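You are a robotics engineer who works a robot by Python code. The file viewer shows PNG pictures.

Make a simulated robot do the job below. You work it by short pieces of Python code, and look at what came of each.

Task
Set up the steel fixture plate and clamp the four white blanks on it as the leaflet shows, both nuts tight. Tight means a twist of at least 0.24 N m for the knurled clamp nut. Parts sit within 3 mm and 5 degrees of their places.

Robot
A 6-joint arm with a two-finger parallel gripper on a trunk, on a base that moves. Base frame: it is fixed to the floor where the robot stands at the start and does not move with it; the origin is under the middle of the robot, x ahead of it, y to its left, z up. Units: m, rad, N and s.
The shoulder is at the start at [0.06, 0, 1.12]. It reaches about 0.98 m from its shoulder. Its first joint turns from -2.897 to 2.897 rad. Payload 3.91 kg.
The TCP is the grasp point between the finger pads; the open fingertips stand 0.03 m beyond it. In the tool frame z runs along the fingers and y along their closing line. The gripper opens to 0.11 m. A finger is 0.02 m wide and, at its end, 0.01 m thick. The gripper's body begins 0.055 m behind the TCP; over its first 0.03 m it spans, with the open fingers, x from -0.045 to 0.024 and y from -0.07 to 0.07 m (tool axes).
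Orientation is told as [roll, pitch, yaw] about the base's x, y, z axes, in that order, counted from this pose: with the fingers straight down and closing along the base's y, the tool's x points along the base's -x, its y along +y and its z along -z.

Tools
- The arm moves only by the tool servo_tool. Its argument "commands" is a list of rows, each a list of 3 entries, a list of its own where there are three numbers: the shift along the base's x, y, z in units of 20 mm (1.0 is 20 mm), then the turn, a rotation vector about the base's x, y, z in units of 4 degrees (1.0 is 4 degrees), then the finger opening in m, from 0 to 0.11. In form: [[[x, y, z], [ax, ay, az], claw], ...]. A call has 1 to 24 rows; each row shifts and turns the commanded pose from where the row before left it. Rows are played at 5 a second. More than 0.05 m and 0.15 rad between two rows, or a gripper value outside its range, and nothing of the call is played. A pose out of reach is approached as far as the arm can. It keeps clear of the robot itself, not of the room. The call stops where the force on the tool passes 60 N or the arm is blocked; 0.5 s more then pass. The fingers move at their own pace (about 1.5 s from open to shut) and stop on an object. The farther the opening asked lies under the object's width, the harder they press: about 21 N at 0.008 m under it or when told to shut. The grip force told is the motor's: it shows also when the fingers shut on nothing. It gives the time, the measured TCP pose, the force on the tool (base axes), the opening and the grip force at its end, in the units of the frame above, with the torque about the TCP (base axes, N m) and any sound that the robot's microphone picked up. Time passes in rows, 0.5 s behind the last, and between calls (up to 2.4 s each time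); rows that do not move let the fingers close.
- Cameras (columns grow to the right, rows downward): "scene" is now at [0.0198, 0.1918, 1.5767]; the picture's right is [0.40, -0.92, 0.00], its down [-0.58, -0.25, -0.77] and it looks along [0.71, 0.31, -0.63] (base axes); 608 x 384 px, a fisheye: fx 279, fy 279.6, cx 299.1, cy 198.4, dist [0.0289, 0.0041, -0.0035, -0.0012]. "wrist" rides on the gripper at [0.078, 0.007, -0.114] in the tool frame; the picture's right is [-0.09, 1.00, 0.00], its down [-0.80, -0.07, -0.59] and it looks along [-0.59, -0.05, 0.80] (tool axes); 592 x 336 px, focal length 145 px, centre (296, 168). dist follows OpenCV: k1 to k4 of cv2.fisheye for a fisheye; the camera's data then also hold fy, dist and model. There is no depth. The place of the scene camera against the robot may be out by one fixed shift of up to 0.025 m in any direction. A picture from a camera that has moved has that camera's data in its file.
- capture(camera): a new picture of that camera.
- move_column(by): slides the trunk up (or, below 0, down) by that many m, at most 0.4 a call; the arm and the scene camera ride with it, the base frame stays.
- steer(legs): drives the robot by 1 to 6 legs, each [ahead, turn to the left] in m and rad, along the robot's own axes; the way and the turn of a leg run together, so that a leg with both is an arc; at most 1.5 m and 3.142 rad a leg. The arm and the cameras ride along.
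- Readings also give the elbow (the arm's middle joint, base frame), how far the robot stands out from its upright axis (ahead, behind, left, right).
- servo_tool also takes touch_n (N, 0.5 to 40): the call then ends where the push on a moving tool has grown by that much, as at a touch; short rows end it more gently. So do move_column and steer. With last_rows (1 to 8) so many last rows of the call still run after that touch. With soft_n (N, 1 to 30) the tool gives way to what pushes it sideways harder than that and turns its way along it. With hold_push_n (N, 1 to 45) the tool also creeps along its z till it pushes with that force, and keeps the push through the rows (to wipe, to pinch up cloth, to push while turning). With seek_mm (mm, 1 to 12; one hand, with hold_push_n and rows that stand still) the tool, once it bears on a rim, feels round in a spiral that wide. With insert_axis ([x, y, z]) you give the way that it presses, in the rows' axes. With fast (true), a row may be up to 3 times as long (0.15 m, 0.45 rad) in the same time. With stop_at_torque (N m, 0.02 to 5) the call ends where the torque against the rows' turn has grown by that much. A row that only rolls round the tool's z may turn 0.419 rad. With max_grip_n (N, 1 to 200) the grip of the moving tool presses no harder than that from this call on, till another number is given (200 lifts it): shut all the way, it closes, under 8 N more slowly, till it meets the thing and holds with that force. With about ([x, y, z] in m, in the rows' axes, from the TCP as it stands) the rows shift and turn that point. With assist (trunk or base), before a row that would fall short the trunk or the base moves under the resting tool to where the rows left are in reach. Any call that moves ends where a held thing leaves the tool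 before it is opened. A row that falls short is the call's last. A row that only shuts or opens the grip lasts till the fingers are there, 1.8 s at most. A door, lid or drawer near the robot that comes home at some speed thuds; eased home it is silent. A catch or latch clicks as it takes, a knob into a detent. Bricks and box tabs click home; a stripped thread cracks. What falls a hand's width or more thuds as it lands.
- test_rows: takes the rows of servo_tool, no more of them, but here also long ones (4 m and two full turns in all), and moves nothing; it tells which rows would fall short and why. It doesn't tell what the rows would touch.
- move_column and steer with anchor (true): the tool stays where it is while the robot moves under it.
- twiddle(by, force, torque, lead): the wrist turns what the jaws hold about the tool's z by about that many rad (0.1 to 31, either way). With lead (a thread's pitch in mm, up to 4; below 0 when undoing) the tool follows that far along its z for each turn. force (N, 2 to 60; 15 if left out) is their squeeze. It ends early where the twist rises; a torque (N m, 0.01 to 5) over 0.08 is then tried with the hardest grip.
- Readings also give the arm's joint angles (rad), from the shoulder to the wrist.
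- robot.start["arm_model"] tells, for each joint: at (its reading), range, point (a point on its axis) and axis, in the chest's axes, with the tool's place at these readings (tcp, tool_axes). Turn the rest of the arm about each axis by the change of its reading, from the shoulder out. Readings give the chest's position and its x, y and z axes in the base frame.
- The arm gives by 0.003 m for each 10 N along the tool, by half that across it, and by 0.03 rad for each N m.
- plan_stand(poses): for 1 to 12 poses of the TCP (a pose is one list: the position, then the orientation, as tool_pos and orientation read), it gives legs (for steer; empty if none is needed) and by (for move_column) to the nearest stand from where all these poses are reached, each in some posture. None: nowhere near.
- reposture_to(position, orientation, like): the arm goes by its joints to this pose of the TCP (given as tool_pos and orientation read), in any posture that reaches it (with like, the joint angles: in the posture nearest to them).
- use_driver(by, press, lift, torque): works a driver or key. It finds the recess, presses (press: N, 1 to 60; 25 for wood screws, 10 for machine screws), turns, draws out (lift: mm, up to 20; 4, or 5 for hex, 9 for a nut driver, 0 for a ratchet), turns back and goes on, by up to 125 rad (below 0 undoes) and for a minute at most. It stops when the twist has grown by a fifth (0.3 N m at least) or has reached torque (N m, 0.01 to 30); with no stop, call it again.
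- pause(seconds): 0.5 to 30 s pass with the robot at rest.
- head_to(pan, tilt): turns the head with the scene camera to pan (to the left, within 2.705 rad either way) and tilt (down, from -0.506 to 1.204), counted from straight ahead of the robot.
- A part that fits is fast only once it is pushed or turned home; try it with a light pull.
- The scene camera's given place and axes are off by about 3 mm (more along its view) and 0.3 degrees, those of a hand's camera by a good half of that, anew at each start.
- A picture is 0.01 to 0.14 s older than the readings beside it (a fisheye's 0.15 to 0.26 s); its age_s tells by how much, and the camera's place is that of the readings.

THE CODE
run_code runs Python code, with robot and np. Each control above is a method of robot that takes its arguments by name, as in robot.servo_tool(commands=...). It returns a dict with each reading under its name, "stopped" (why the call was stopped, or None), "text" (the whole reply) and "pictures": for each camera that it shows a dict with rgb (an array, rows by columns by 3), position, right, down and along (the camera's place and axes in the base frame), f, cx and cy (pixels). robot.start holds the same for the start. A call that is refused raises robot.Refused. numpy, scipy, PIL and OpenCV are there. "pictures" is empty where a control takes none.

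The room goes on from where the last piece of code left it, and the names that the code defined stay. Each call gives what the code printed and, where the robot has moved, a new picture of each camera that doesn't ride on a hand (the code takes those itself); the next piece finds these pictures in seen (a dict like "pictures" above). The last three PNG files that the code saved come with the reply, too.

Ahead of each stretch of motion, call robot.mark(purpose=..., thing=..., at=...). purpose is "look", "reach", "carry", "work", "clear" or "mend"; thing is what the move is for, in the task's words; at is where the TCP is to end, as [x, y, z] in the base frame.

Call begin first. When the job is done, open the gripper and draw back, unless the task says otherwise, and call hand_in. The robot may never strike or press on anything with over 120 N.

Request:
begin()

```text
The code runs in /workdir/runs/start0.
t: 0.0
tool_pos: [0.4882, -0.0989, 1.1952]
orientation: [0.001, 0.001, 0.002]
force: [1.1, -0.1, 0.4]
wrist_torque: [0.02, 0.01, -0.02]
gripper_width: 0.11
grip_force: 0.0
joint angles: [0.23, 0.119, 0.0, 1.862, 0.0, 1.161, -0.23]
elbow: [0.1427, -0.0206, 1.5166]
trunk travel left (down, up): [-0.545, 0.065]
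robot x, y, heading: [-0.0014, -0.0012, -0.002]
stands out: [0.536, 0.26, 0.273, 0.263]
chest position: [-0.0004, -0.0005, 1.1197]
chest axes: [[1.0, 0.0, -0.0001], [0.0, 1.0, 0.0], [0.0001, 0.0, 1.0]]
head pan, tilt: [0.41, 0.684]
at 0 s; pictures: scene
```

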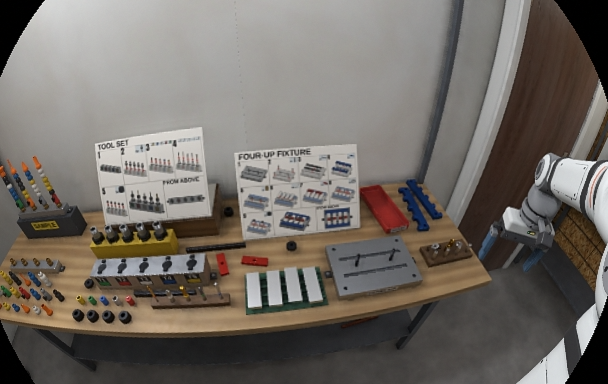

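```python
from PIL import Image
import cv2, json
print(robot.start.keys())
for k,v in robot.start.items():
    if k not in('pictures','text'): print(k,v)
p=robot.start['pictures']['scene']
print({k:v for k,v in p.items() if k!='rgb'})
def save(rgb,name,box=None,s=1):
    im=Image.fromarray(rgb)
    if box: im=im.crop(box)
    im=im.resize((int(im.width*s),int(im.height*s)),Image.LANCZOS)
    im.save(name)
save(p['rgb'],'a.png',(225,135,375,245),8)
save(p['rgb'],'b.png',(200,165,500,325),5)
w=robot.capture(camera='wrist')
print(w.keys())
wp=w['pictures']['wrist']
print({k:v for k,v in wp.items() if k!='rgb'})
save(wp['rgb'],'c.png',None,2)
```

```text
dict_keys(['stopped', 'text', 't', 'tool_pos', 'orientation', 'force', 'wrist_torque', 'gripper_width', 'grip_force', 'joint angles', 'elbow', 'trunk travel left (down, up)', 'robot x, y, heading', 'stands out', 'chest position', 'chest axes', 'head pan, tilt', 'pictures', 'arm_model'])
stopped None
t 0.0
tool_pos [0.4882, -0.0989, 1.1952]
orientation [0.001, 0.001, 0.002]
force [1.1, -0.1, 0.4]
wrist_torque [0.02, 0.01, -0.02]
gripper_width 0.11
grip_force 0.0
joint angles [0.23, 0.119, 0.0, 1.862, 0.0, 1.161, -0.23]
elbow [0.1427, -0.0206, 1.5166]
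trunk travel left (down, up) [-0.545, 0.065]
robot x, y, heading [-0.0014, -0.0012, -0.002]
stands out [0.536, 0.26, 0.273, 0.263]
chest position [-0.0004, -0.0005, 1.1197]
chest axes [[1.0, 0.0, -0.0001], [0.0, 1.0, 0.0], [0.0001, 0.0, 1.0]]
head pan, tilt [0.41, 0.684]
arm_model {'at': [0.22969, 0.11798, 0.0, 1.86209, 0.0, 1.16152, -0.22969], 'range': [[-2.86234, 2.86234], [-1.46608, 2.05949], [0.0, 0.0], [0.03491, 2.56563], [-2.86234, 2.86234], [-2.00713, 2.00713], [-3.00197, 3.00197]], 'point': [[0.0599, 0.0, -0.1598], [0.0599, 0.0, 0.0002], [0.0736, -0.0032, 0.1193], [0.1423, -0.0193, 0.3929], [0.2627, -0.0474, 0.3805], [0.4875, -0.1, 0.2804], [0.4875, -0.1, 0.2104]], 'axis': [[0.0001, 0.0, -1.0], [0.2277, 0.9737, 0.0], [0.0, 0.0, 0.0], [0.2277, 0.9737, 0.0], [0.8934, -0.2089, -0.3978], [0.2276, 0.9737, 0.0], [0.0001, -0.0001, -1.0]], 'slides': [False, False, False, False, False, False, False], 'tcp': [0.4875, -0.1, 0.0754], 'tool_axes': [[-1.0, 0.0, -0.0001], [0.0, 1.0, -0.0001], [0.0001, -0.0001, -1.0]]}
{'position': array([0.0198, 0.1918, 1.5767]), 'right': array([ 0.3983, -0.9173,  0.    ]), 'down': array([-0.5802, -0.2519, -0.7745]), 'along': array([ 0.7104,  0.3085, -0.6326]), 'f': 279.0, 'cx': 299.1, 'cy': 198.4, 'fy': 279.6, 'dist': array([ 0.0289,  0.0041, -0.0035, -0.0012]), 'model': 'fisheye', 'age_s': 0.191}
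dict_keys(['stopped', 'text', 'taken', 'pictures'])
{'position': array([ 0.4104, -0.0931,  1.309 ]), 'right': array([ 8.660e-02,  9.962e-01, -2.000e-04]), 'down': array([ 0.8018, -0.0696,  0.5935]), 'along': array([ 0.5912, -0.0516, -0.8048]), 'f': 145.1, 'cx': 296.0, 'cy': 168.0, 'age_s': 0.054}
at 0 s; pictures: a.png, b.png, c.png
```

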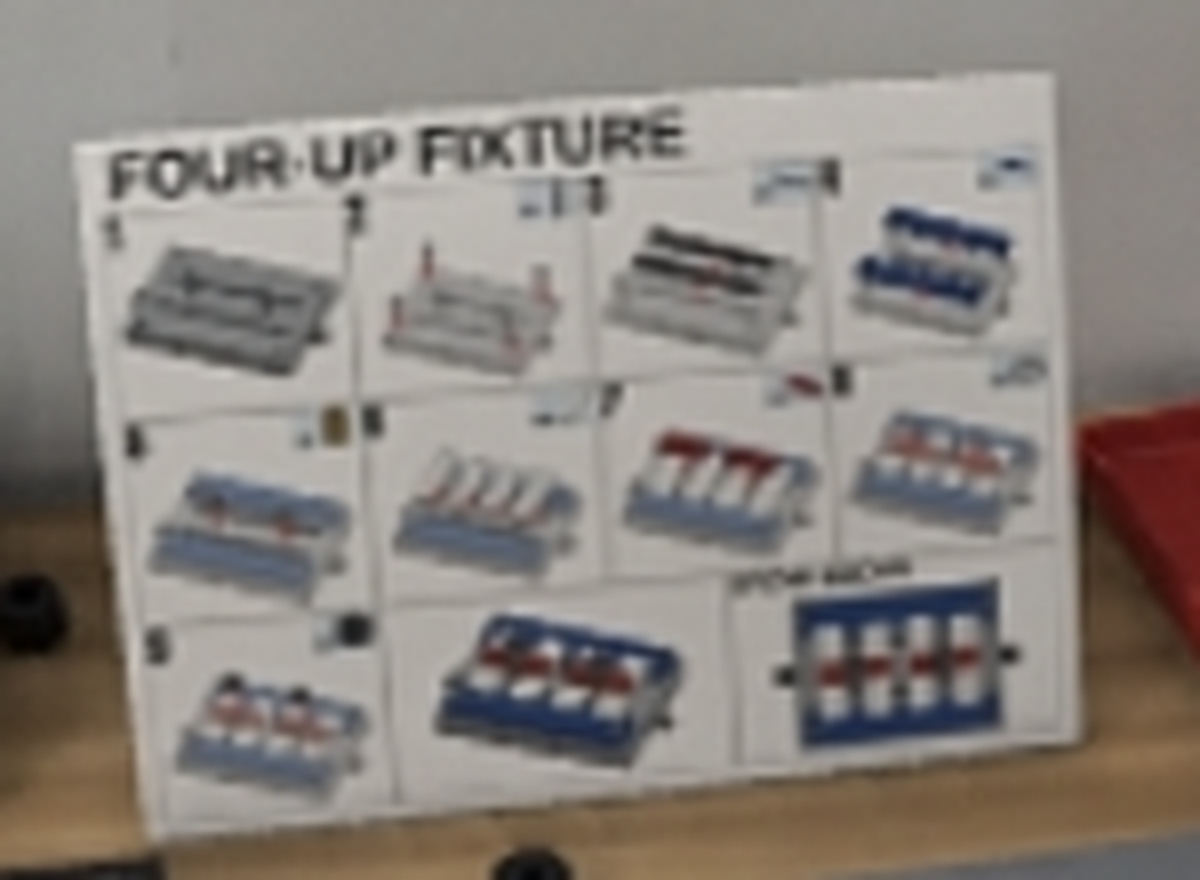

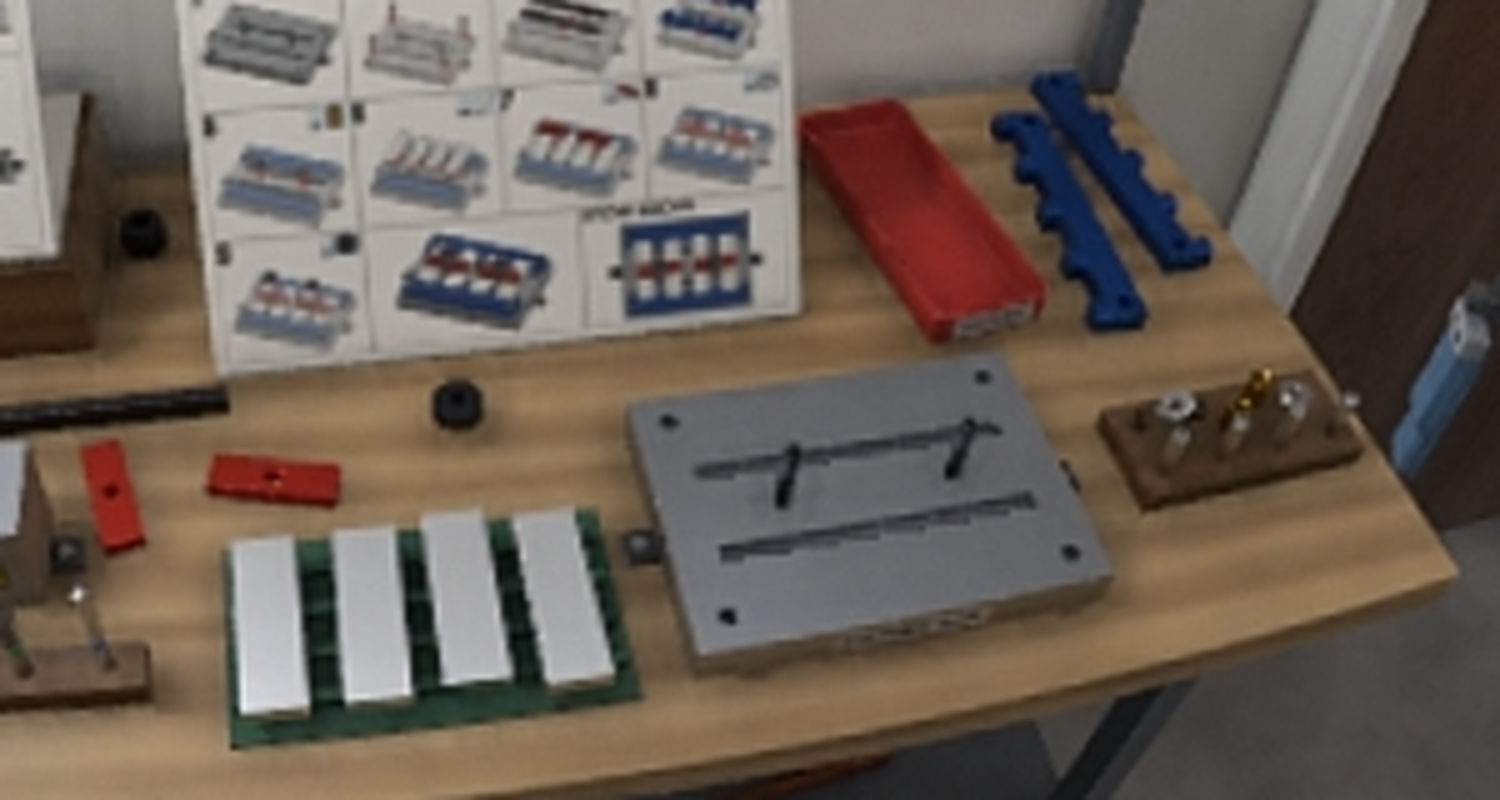

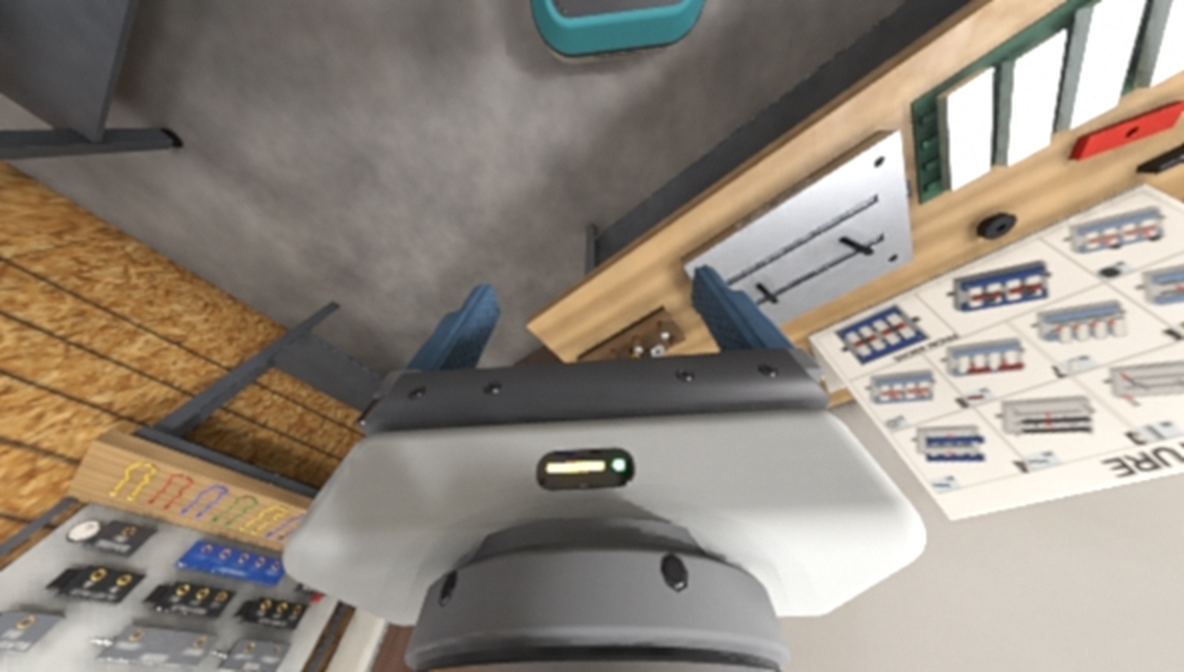

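```python
def cap(cam,n=6):
    ps=[robot.capture(camera=cam)['pictures'][cam] for _ in range(n)]
    p=dict(ps[-1]); p['rgb']=np.clip(np.mean([q['rgb'].astype(float) for q in ps],0)+0.5,0,255).astype(np.uint8)
    return p
def ray(p,u,v):
    x=(u-p['cx'])/p['f']; y=(v-p['cy'])/p.get('fy',p['f'])
    if p.get('model')=='fisheye':
        td=np.hypot(x,y); k=p['dist']; t=td
        for _ in range(20):
            f=t*(1+k[0]*t**2+k[1]*t**4+k[2]*t**6+k[3]*t**8)-td
            df=1+3*k[0]*t**2+5*k[1]*t**4+7*k[2]*t**6+9*k[3]*t**8
            t-=f/df
        s=np.sin(t)/max(td,1e-9); d=np.array([x*s,y*s,np.cos(t)])
    else:
        d=np.array([x,y,1.]); d/=np.linalg.norm(d)
    return d[0]*np.array(p['right'])+d[1]*np.array(p['down'])+d[2]*np.array(p['along'])
def proj(p,P):
    P=np.asarray(P,float)
    d=P-np.array(p['position']); x=d@np.array(p['right']); y=d@np.array(p['down']); z=d@np.array(p['along'])
    if p.get('model')=='fisheye':
        r=np.hypot(x,y); t=np.arctan2(r,z); k=p['dist']
        td=t*(1+k[0]*t**2+k[1]*t**4+k[2]*t**6+k[3]*t**8)
        s=td/np.maximum(r,1e-9)
        return np.stack([p['cx']+p['f']*x*s,p['cy']+p['fy']*y*s],-1)
    return np.stack([p['cx']+p['f']*x/z,p['cy']+p.get('fy',p['f'])*y/z],-1)
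def onz(p,u,v,z):
    d=ray(p,u,v); o=np.array(p['position']); return o+d*(z-o[2])/d[2]
def tri(obs):
    A=np.zeros((3,3)); b=np.zeros(3)
    for p,u,v in obs:
        d=ray(p,u,v); M=np.eye(3)-np.outer(d,d); A+=M; b+=M@np.array(p['position'])
    X=np.linalg.solve(A,b)
    return X,[np.round(proj(p,X)-[u,v],1) for p,u,v in obs]
from PIL import ImageDraw
def zoom(p,name,box,s,grid=10,pts=None,gain=1.0):
    rgb=p['rgb'] if isinstance(p,dict) else p
    if gain!=1: rgb=(255*(rgb/255.)**(1/gain)).astype(np.uint8)
    im=Image.fromarray(rgb).crop(box); im=im.resize((int(im.width*s),int(im.height*s)),Image.BICUBIC)
    d=ImageDraw.Draw(im)
    if grid:
        for u in range((box[0]//grid+1)*grid,box[2],grid):
            x=(u-box[0]+0.5)*s; d.line([(x,0),(x,8)],fill=(255,255,0)); d.text((x+2,8),str(u),fill=(255,255,0))
        for v in range((box[1]//grid+1)*grid,box[3],grid):
            y=(v-box[1]+0.5)*s; d.line([(0,y),(8,y)],fill=(255,255,0)); d.text((10,y-5),str(v),fill=(255,255,0))
    if pts is not None:
        for u,v in pts:
            x=(u-box[0]+0.5)*s;y=(v-box[1]+0.5)*s
            d.line([(x-4,y),(x+4,y)],fill=(0,255,0)); d.line([(x,y-4),(x,y+4)],fill=(0,255,0))
    im.save(name)
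S0=cap('scene',12); W0=cap('wrist',12)
zoom(S0,'a.png',(320,220,490,310),9)
zoom(W0,'b.png',(250,0,592,270),4)
zoom(S0,'c.png',(0,120,330,340),4.5,20)
```

```text
at 0 s; pictures: a.png, b.png, c.png
```

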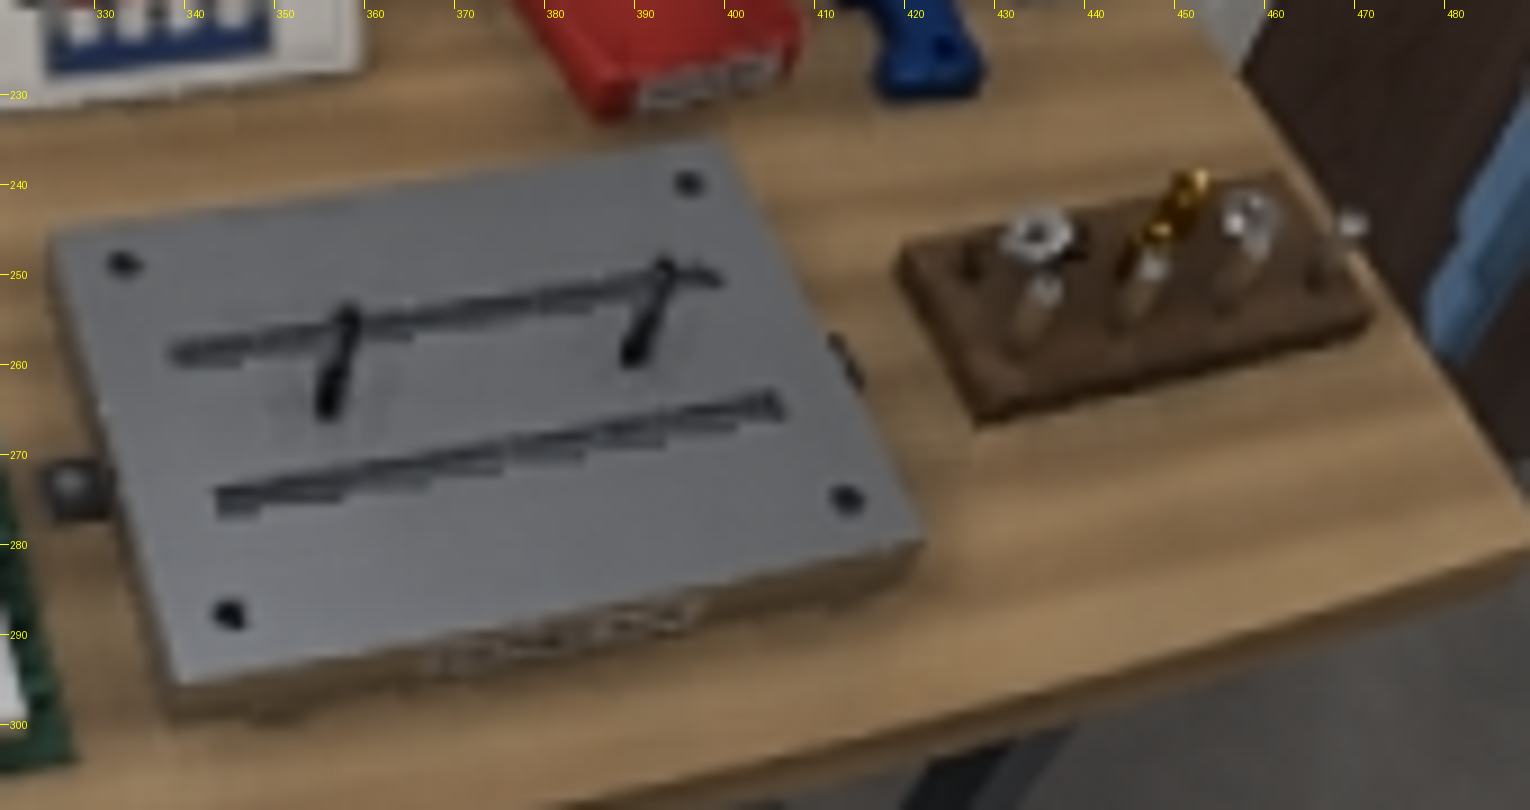

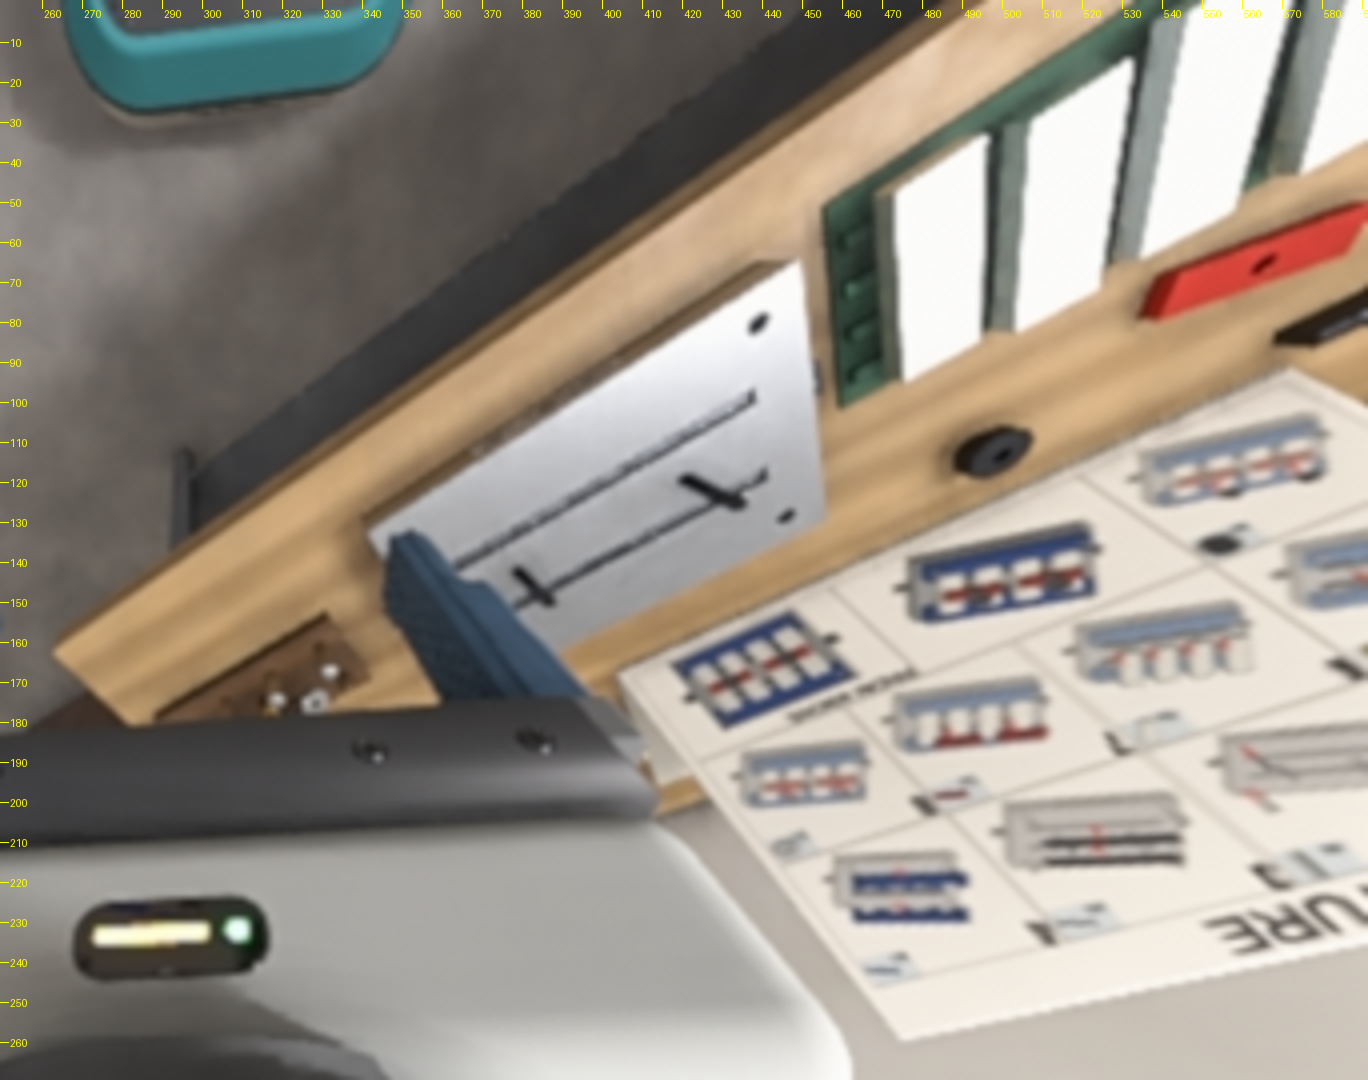

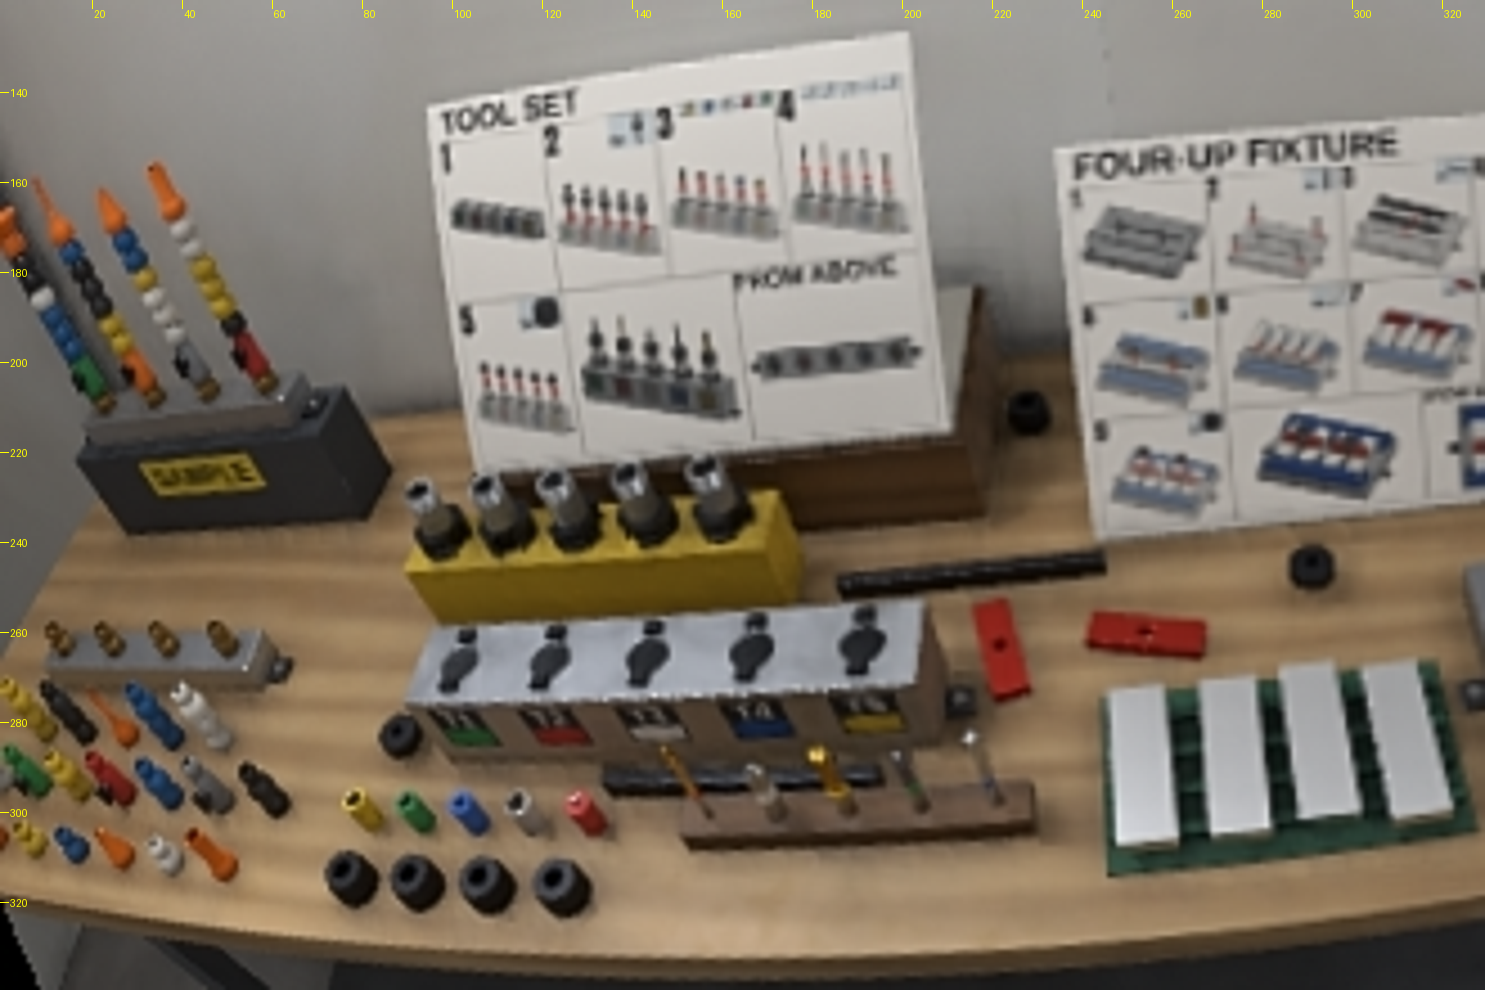

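```python
prs={'hole FL':((345,287.8),(439,80)),'hole BL':((333.2,248.8),(446,128.3)),'corner FL':((338.8,295.3),(449,64)),'corner BL':((325,245.5),(456,129.5)),
'corner FR':((422.3,279.3),(341.5,132.5)),'studL base':((355.8,265),(421,119.5)),'studL top':((358.2,254.8),(434.5,125)),'studR base':((389.6,259),(379,142.5)),'studR top':((393.3,249.2),(387,149.5)),
'table corner':((491,279.5),(263,162.5)),'nut':((291,244),(499.5,112.5)),'strap':((254,259.8),(565.5,65.5)),'leaflet BR':((359.7,227.3),(404,168.5)),'leaflet BL':((243,239.5),(572,91.5)),'leaflet TR':((356.8,143.7),(474.5,259.5))}
for k,(a,b) in prs.items():
    X,e=tri([(S0,*a),(W0,*b)]); print(k,np.round(X,4),e)
```

```text
hole FL [0.4732 0.2463 0.8963] [array([-0.3, -1.9]), array([-1.3, -2. ])]
hole BL [0.6002 0.3246 0.8982] [array([-0. , -1.9]), array([-1. , -1.9])]
corner FL [0.4427 0.2549 0.8952] [array([-0.3, -1.8]), array([-1.2, -1.9])]
corner BL [0.6051 0.3542 0.8981] [array([ 0. , -2.3]), array([-1.2, -2.3])]
corner FR [0.5916 0.026  0.8876] [array([-0.5, -2. ]), array([-1.2, -1.8])]
studL base [0.5658 0.2398 0.8986] [array([-0.2, -2.5]), array([-1.3, -2.4])]
studL top [0.5644 0.2392 0.9482] [array([-0.1, -2.2]), array([-1.3, -2.3])]
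studR base [0.6299 0.1428 0.896 ] [array([-0.2, -2.2]), array([-1.1, -2.1])]
studR top [0.627  0.1419 0.9463] [array([-0.1, -2.1]), array([-1. , -2.1])]
table corner [ 0.7243 -0.2586  0.822 ] [array([-0.8, -1.2]), array([-1.1, -0.9])]
nut [0.5713 0.4602 0.8889] [array([ 0. , -1.4]), array([-0.8, -1.4])]
strap [0.47   0.5438 0.8815] [array([-0., -2.]), array([-1.5, -2.3])]
leaflet BR [0.7542 0.2715 0.8769] [array([ 0.2, -2.3]), array([-0.8, -2.2])]
leaflet BL [0.5336 0.6248 0.8769] [array([ 0.1, -1.8]), array([-1.4, -2. ])]
leaflet TR [0.8709 0.3436 1.1378] [array([ 0.7, -1.6]), array([-0.7, -2.7])]
at 0 s; pictures: none, as the robot has not moved
```

```python
tp=np.array(robot.start['tool_pos'])
pts=[]
for dy in (0.055,0.065,-0.055,-0.065):
    for dx in (-0.01,0.01):
        pts.append(proj(S0,tp+[dx,dy,-0.03]))
print(np.round(pts,1))
zoom(S0,'a.png',(465,190,575,290),10,pts=pts,gain=1.3)
def ortho(p,name,o,ex,ey,rx,ry,z,res=0.001,tick=0.05,gain=1.0,pts=None):
    # picture: right = ex, up = ey
    us=np.arange(rx[0],rx[1],res); vs=np.arange(ry[1],ry[0],-res)
    U,V=np.meshgrid(us,vs)
    P=np.zeros(U.shape+(3,)); P[...,0]=o[0]+U*ex[0]+V*ey[0]; P[...,1]=o[1]+U*ex[1]+V*ey[1]; P[...,2]=z
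    uv=proj(p,P).astype(np.float32)
    img=cv2.remap(p['rgb'],uv[...,0],uv[...,1],cv2.INTER_CUBIC)
    if p.get('model')!='fisheye':
        img[((P-np.array(p['position']))@np.array(p['along']))<0.005]=0
    if gain!=1: img=(255*(img/255.)**(1/gain)).astype(np.uint8)
    im=Image.fromarray(img); d=ImageDraw.Draw(im)
    for u in np.arange(np.ceil(rx[0]/tick)*tick,rx[1],tick):
        x=(u-rx[0])/res; d.line([(x,0),(x,8)],fill=(255,255,0)); d.text((x+2,8),'%.0f'%(u*1000),fill=(255,255,0))
    for v in np.arange(np.ceil(ry[0]/tick)*tick,ry[1],tick):
        y=(ry[1]-v)/res; d.line([(0,y),(8,y)],fill=(255,255,0)); d.text((10,y-5),'%.0f'%(v*1000),fill=(255,255,0))
    if pts is not None:
        for u,v in pts:
            x=(u-rx[0])/res;y=(ry[1]-v)/res
            d.line([(x-5,y),(x+5,y)],fill=(0,255,0)); d.line([(x,y-5),(x,y+5)],fill=(0,255,0))
    if name: im.save(name)
    return img
th=np.radians(33)
ey=np.array([np.cos(th),np.sin(th)]); ex=np.array([np.sin(th),-np.cos(th)])
ortho(S0,'b.png',(0,0),ex,ey,(-1.1,0.7),(0.35,1.1),0.865,res=0.0012);
```

```text
[[484.  250.5]
 [483.4 244. ]
 [480.  249.4]
 [479.5 243. ]
 [525.2 261.8]
 [523.9 255.3]
 [528.7 262.8]
 [527.3 256.3]]
at 0 s; pictures: a.png, b.png
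```

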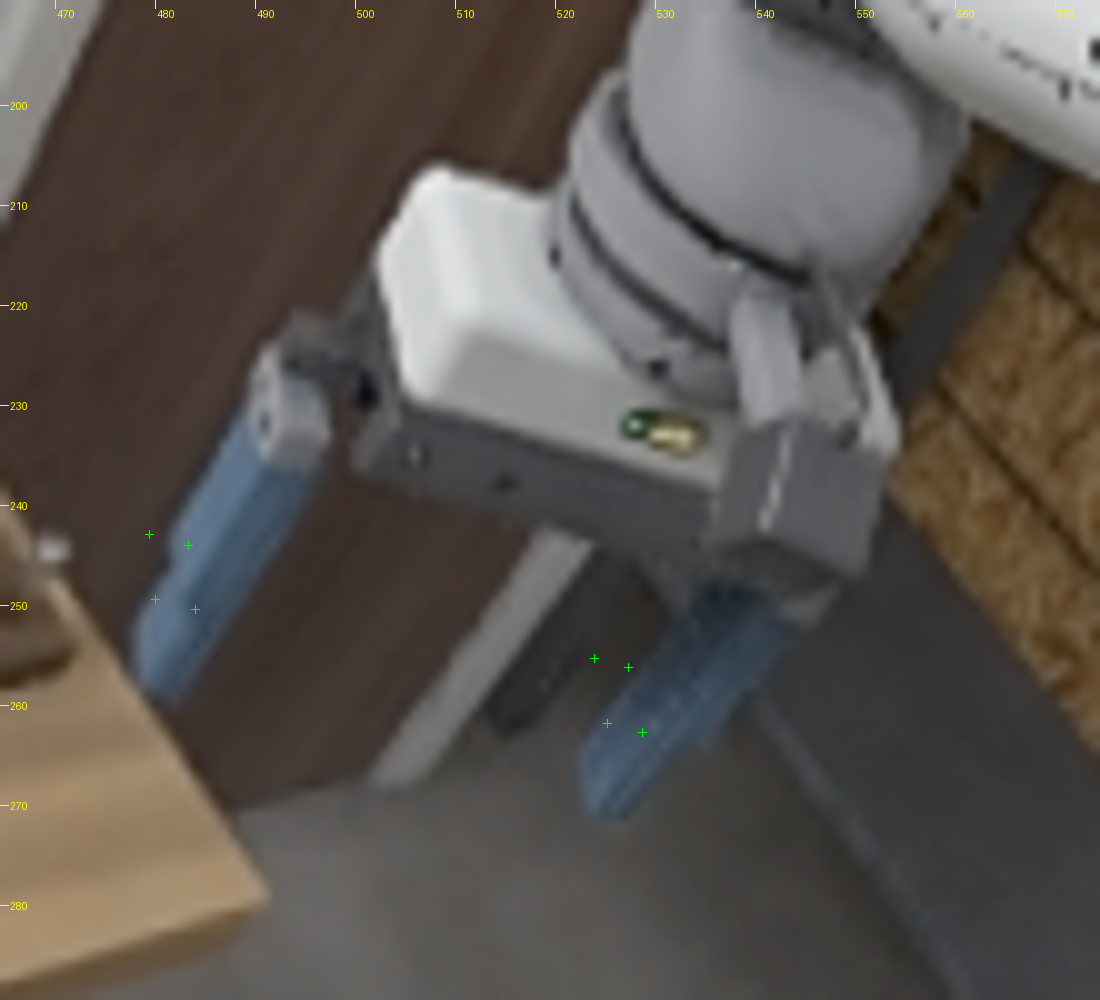

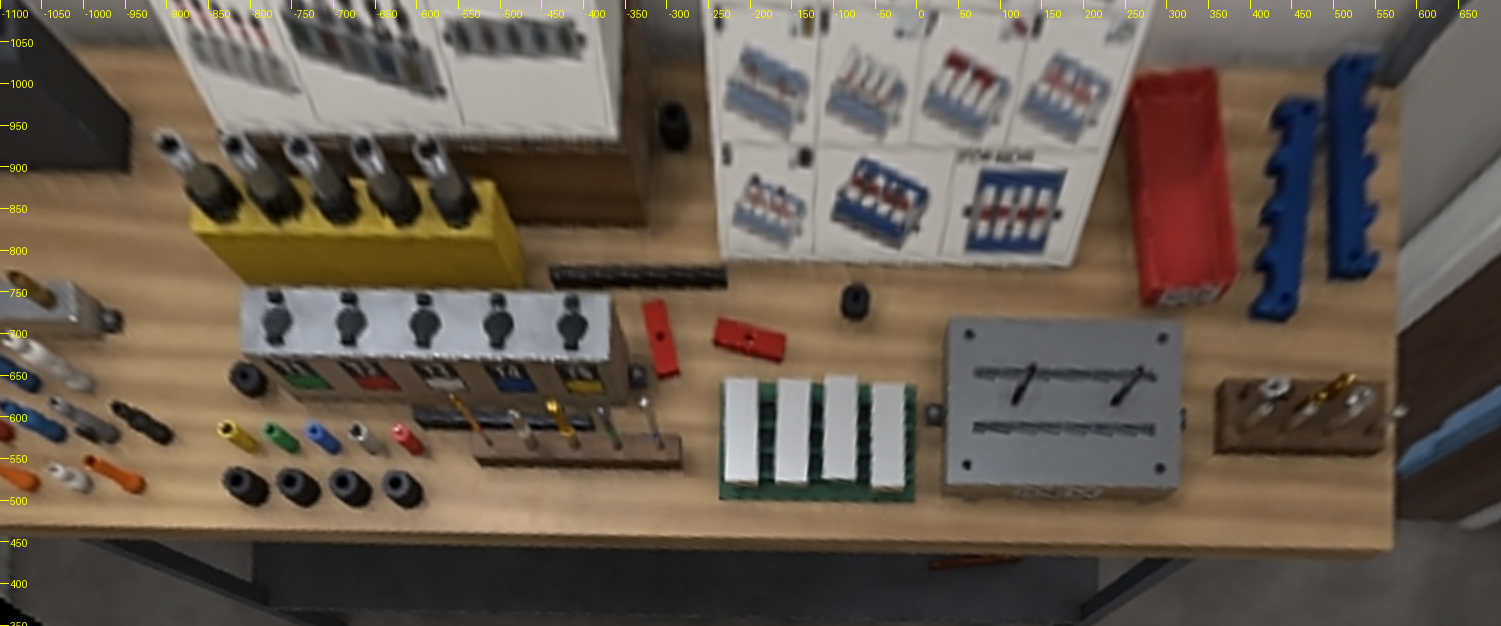

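```python
from scipy.optimize import least_squares
def sh(p,s):
    q=dict(p); q['position']=np.array(p['position'])+s; return q
fing=[(tp+[-0.01,0.055,-0.03],(482,259.5)),(tp+[-0.01,-0.055,-0.03],(523.2,270.3)),(tp+[-0.01,-0.065,-0.03],(526.5,271.5))]
def res(s):
    q=sh(S0,s); r=[]
    for k,(a,b) in prs.items():
        X,e=tri([(q,*a),(W0,*b)]); r+=list(proj(q,X)-a)+list(proj(W0,X)-b)
    for P,uv in fing: r+=list((proj(q,P)-uv)*0.7)
    r+=list(s/0.03)
    return np.array(r)
o=least_squares(res,np.zeros(3),diff_step=None,x_scale=0.01); print(o.x,np.std(o.fun),o.fun[-9:])
print(np.sqrt(np.diag(np.linalg.inv(o.jac.T@o.jac)))*0.5)
SH=o.x; S0s=sh(S0,SH)
for k,(a,b) in prs.items():
    X,e=tri([(S0s,*a),(W0,*b)]); print(k,np.round(X,4),e)
```

```text
[ 0.02662875 -0.01082227 -0.00192379] 0.33992715557371067 [-0.87407678 -1.21497863  0.23979491 -0.69321402  0.46280019 -0.85510327
  0.88762488 -0.36074244 -0.06412623]
[0.00505734 0.00331799 0.00425369]
hole FL [0.4741 0.2299 0.9229] [array([0.1, 0.3]), array([0.2, 0.3])]
hole BL [0.5953 0.3056 0.9232] [array([0. , 0.3]), array([0.2, 0.3])]
corner FL [0.4453 0.2381 0.9218] [array([0.1, 0.5]), array([0.3, 0.5])]
corner BL [0.6002 0.3341 0.9229] [array([ 0. , -0.1]), array([-0. , -0.1])]
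corner FR [0.5836 0.0209 0.9193] [array([0., 0.]), array([ 0., -0.])]
studL base [0.5621 0.2243 0.9246] [array([-0. , -0.2]), array([-0.1, -0.3])]
studL top [0.561  0.224  0.9714] [array([0. , 0.2]), array([0.1, 0.1])]
studR base [0.6223 0.1319 0.923 ] [array([ 0. , -0.1]), array([-0. , -0.1])]
studR top [0.6201 0.1313 0.9701] [array([0. , 0.2]), array([0.1, 0.2])]
table corner [ 0.6901 -0.2359  0.8808] [array([-0. , -0.1]), array([-0.1, -0.1])]
nut [0.5681 0.4352 0.9139] [array([0. , 0.8]), array([0.5, 0.8])]
strap [0.4718 0.515  0.9065] [array([0. , 0.2]), array([0.2, 0.2])]
leaflet BR [0.7427 0.2557 0.902 ] [array([ 0.1, -0.3]), array([-0.1, -0.3])]
leaflet BL [0.5325 0.5926 0.9019] [array([0. , 0.3]), array([0.3, 0.3])]
leaflet TR [0.8583 0.3275 1.1491] [array([0. , 0.2]), array([0.2, 0.2])]
at 0 s; pictures: none, as the robot has not moved
```

```python
SH=np.array([0.023,-0.010,-0.003]); S0s=sh(S0,SH)
ortho(S0s,'a.png',(0,0),ex,ey,(-0.95,0.65),(0.35,1.1),0.895,res=0.001);
def rect(p,name,O,A,B,w,h,s=1):
    U,V=np.meshgrid(np.linspace(0,1,w),np.linspace(0,1,h))
    P=O+U[...,None]*A+V[...,None]*B
    uv=proj(p,P).astype(np.float32)
    img=cv2.remap(p['rgb'],uv[...,0],uv[...,1],cv2.INTER_CUBIC)
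    if name: Image.fromarray(img).save(name)
    return img
BR=tri([(S0s,359.7,227.3),(W0,404,168.5)])[0]; BL=tri([(S0s,243,239.5),(W0,572,91.5)])[0]; TR=tri([(S0s,356.8,143.7),(W0,474.5,259.5)])[0]
TL=TR+BL-BR
print(BR,BL,TR,TL)
rect(S0s,'b.png',TL,BR-BL,BR-TR,1400,1000);
rect(W0,'c.png',TL,BR-BL,BR-TR,1400,1000);
```

```text
[0.74337888 0.25717684 0.89889517] [0.53203634 0.59572471 0.89882648] [0.85855535 0.32860269 1.14756332] [0.64721281 0.66715057 1.14749463]
at 0 s; pictures: a.png, b.png, c.png
```

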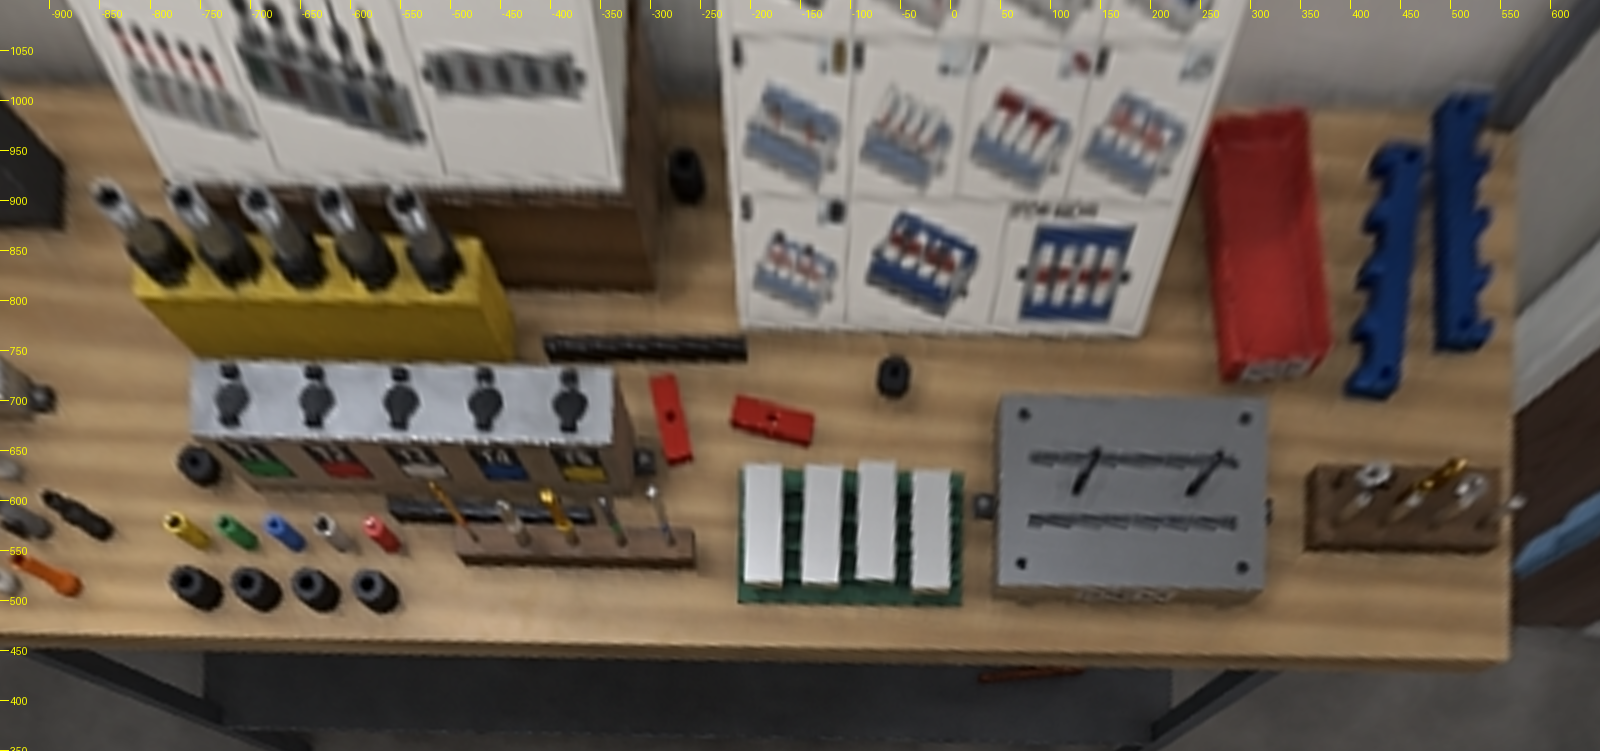

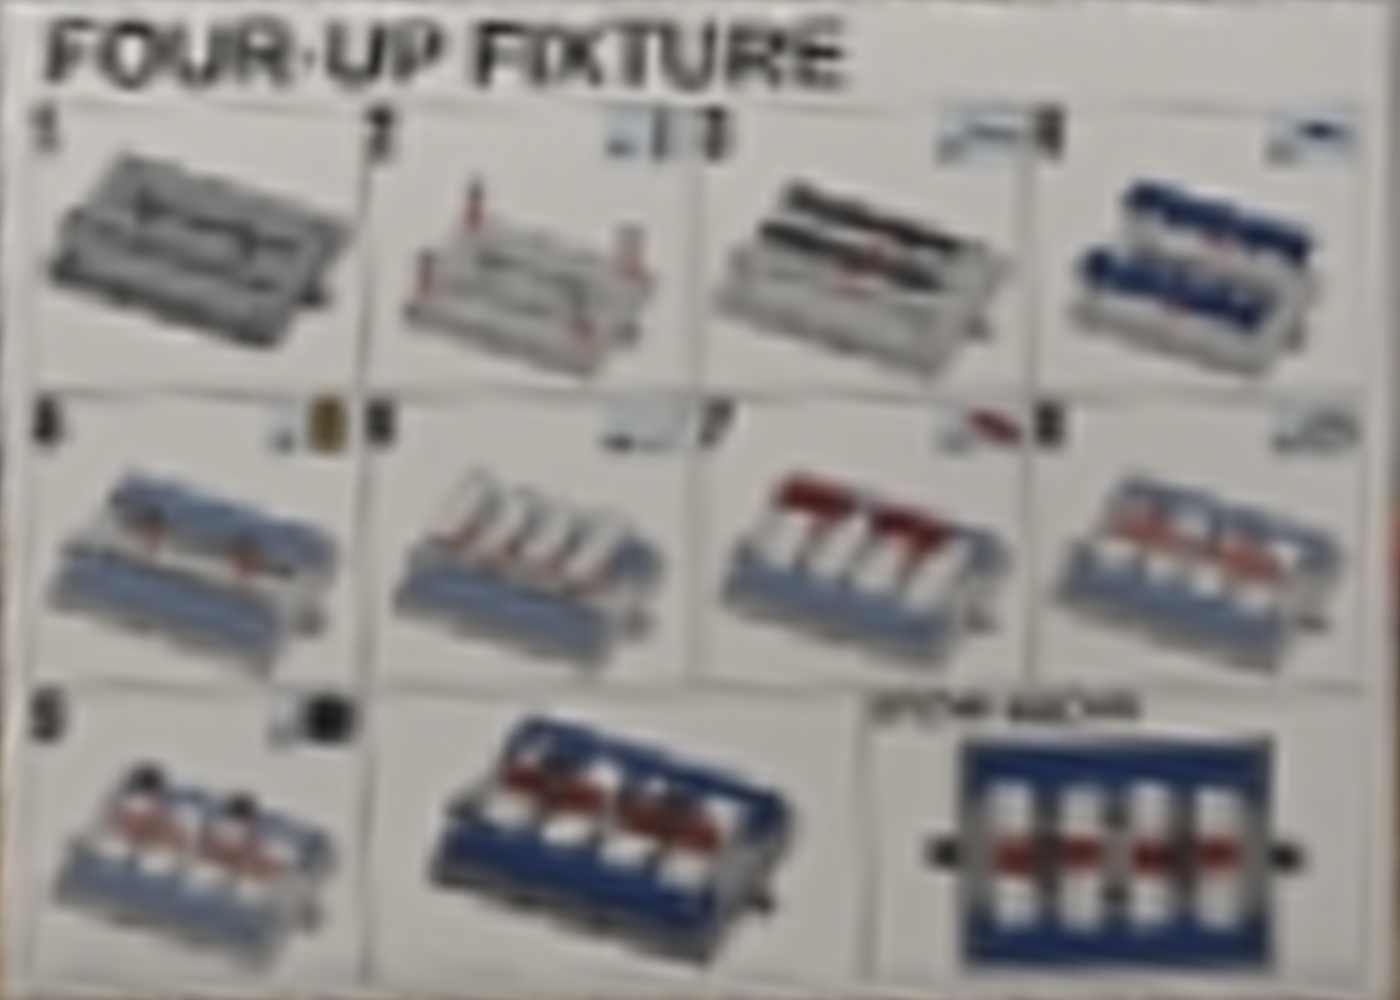

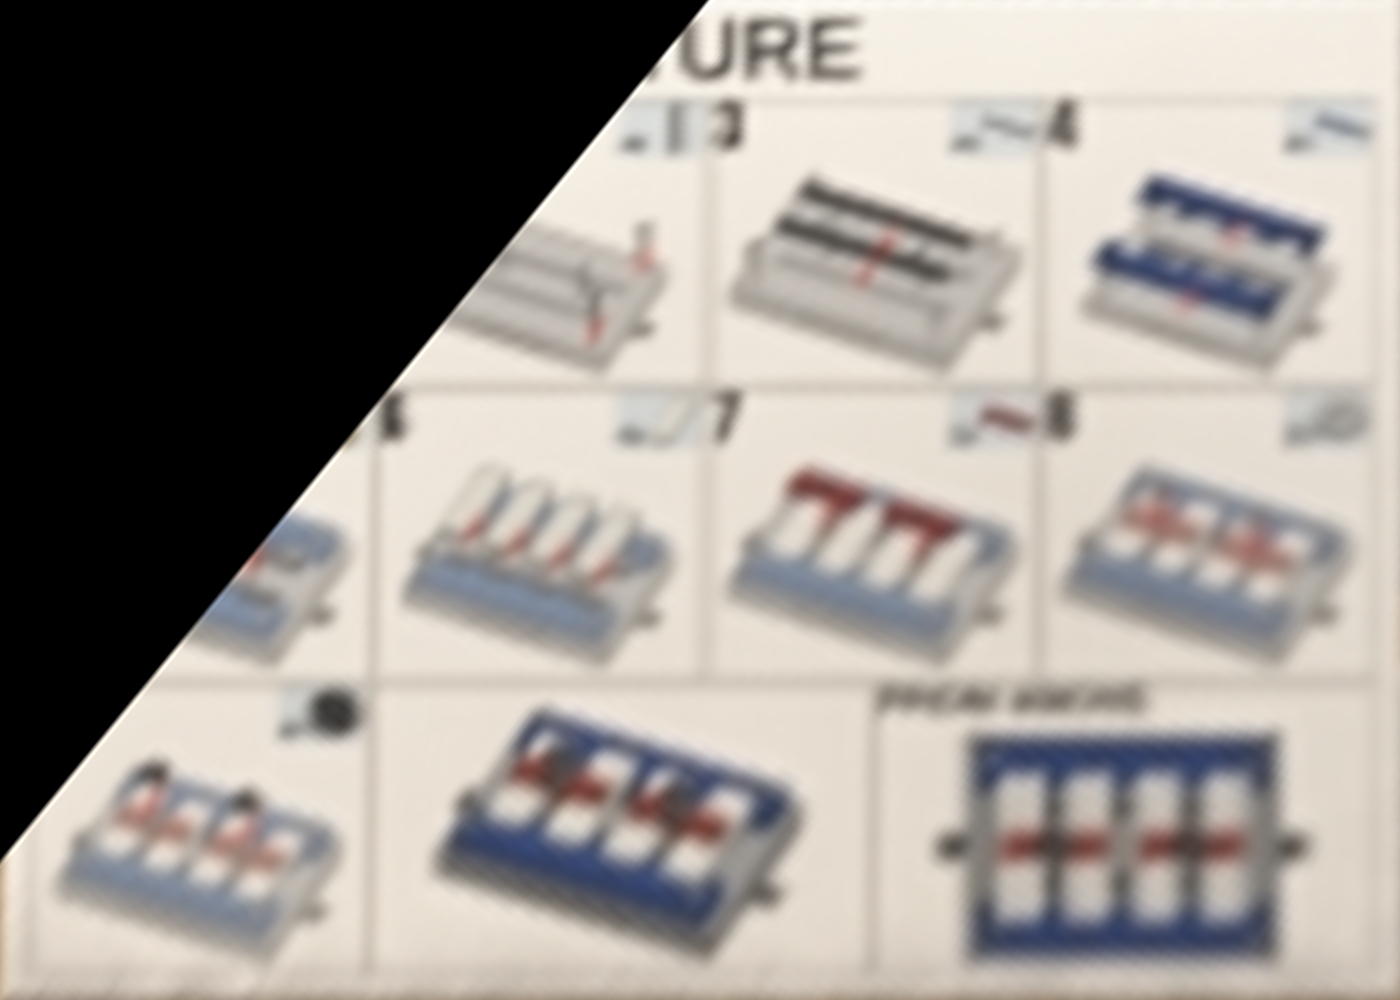

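```python
def B2W(x,y,z=None):
    v=x*ex+y*ey
    return v if z is None else np.array([v[0],v[1],z])
def W2B(P): 
    P=np.asarray(P); return np.array([P[:2]@ex,P[:2]@ey]+list(P[2:]))
zoom(S0,'a.png',(300,280,608,384),5,20,gain=1.6)
print('leg foot',W2B(onz(S0s,399,349,0.0)),W2B(onz(W0,296,112,0.0)))
print('base front',onz(W0,283,27,0.1),onz(W0,335,21,0.1),onz(W0,283,9,0.25),onz(W0,335,3,0.25))
for k,(a,b) in prs.items():
    X,e=tri([(S0s,*a),(W0,*b)]); print(k,np.round(W2B(X),4))
poses=[list(B2W(.51,.87,.93))+[0,0,th],list(B2W(-.46,.588,.925))+[0,0,th+1.57],list(B2W(-.305,.748,.925))+[0,0,th+1.57],list(B2W(.175,.52,.95))+[0,0,th],list(B2W(-.18,.55,.93))+[0,0,th]]
r=robot.plan_stand(poses=[[float(x) for x in p] for p in poses]); print(r['text'])
```

```text
leg foot [0.53472759 0.57337007 0.        ] [0.5221619  0.57560974 0.        ]
base front [ 0.23913494 -0.15717651  0.1       ] [0.24031011 0.15338175 0.1       ] [ 0.1955866  -0.14010318  0.25      ] [0.19764254 0.11823777 0.25      ]
hole FL [0.0637 0.5234 0.9194]
hole BL [0.0664 0.6668 0.92  ]
corner FL [0.0409 0.5035 0.9182]
corner BL [0.0451 0.6864 0.9197]
corner FR [0.3003 0.5017 0.9146]
studL base [0.1167 0.5944 0.9211]
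studL top [0.1164 0.5932 0.9683]
studR base [0.2276 0.5947 0.9194]
studR top [0.2269 0.5924 0.9669]
table corner [0.5802 0.4529 0.8706]
nut [-0.0577  0.7147  0.9107]
strap [-0.1776  0.6771  0.9034]
leaflet BR [0.1892 0.7635 0.8989]
leaflet BL [-0.2098  0.7707  0.8988]
leaflet TR [0.192  0.899  1.1476]
legs: [[0.225, 0.0], [0.0, 0.262]]
by: -0.1
at 0 s; pictures: scene, a.png
```

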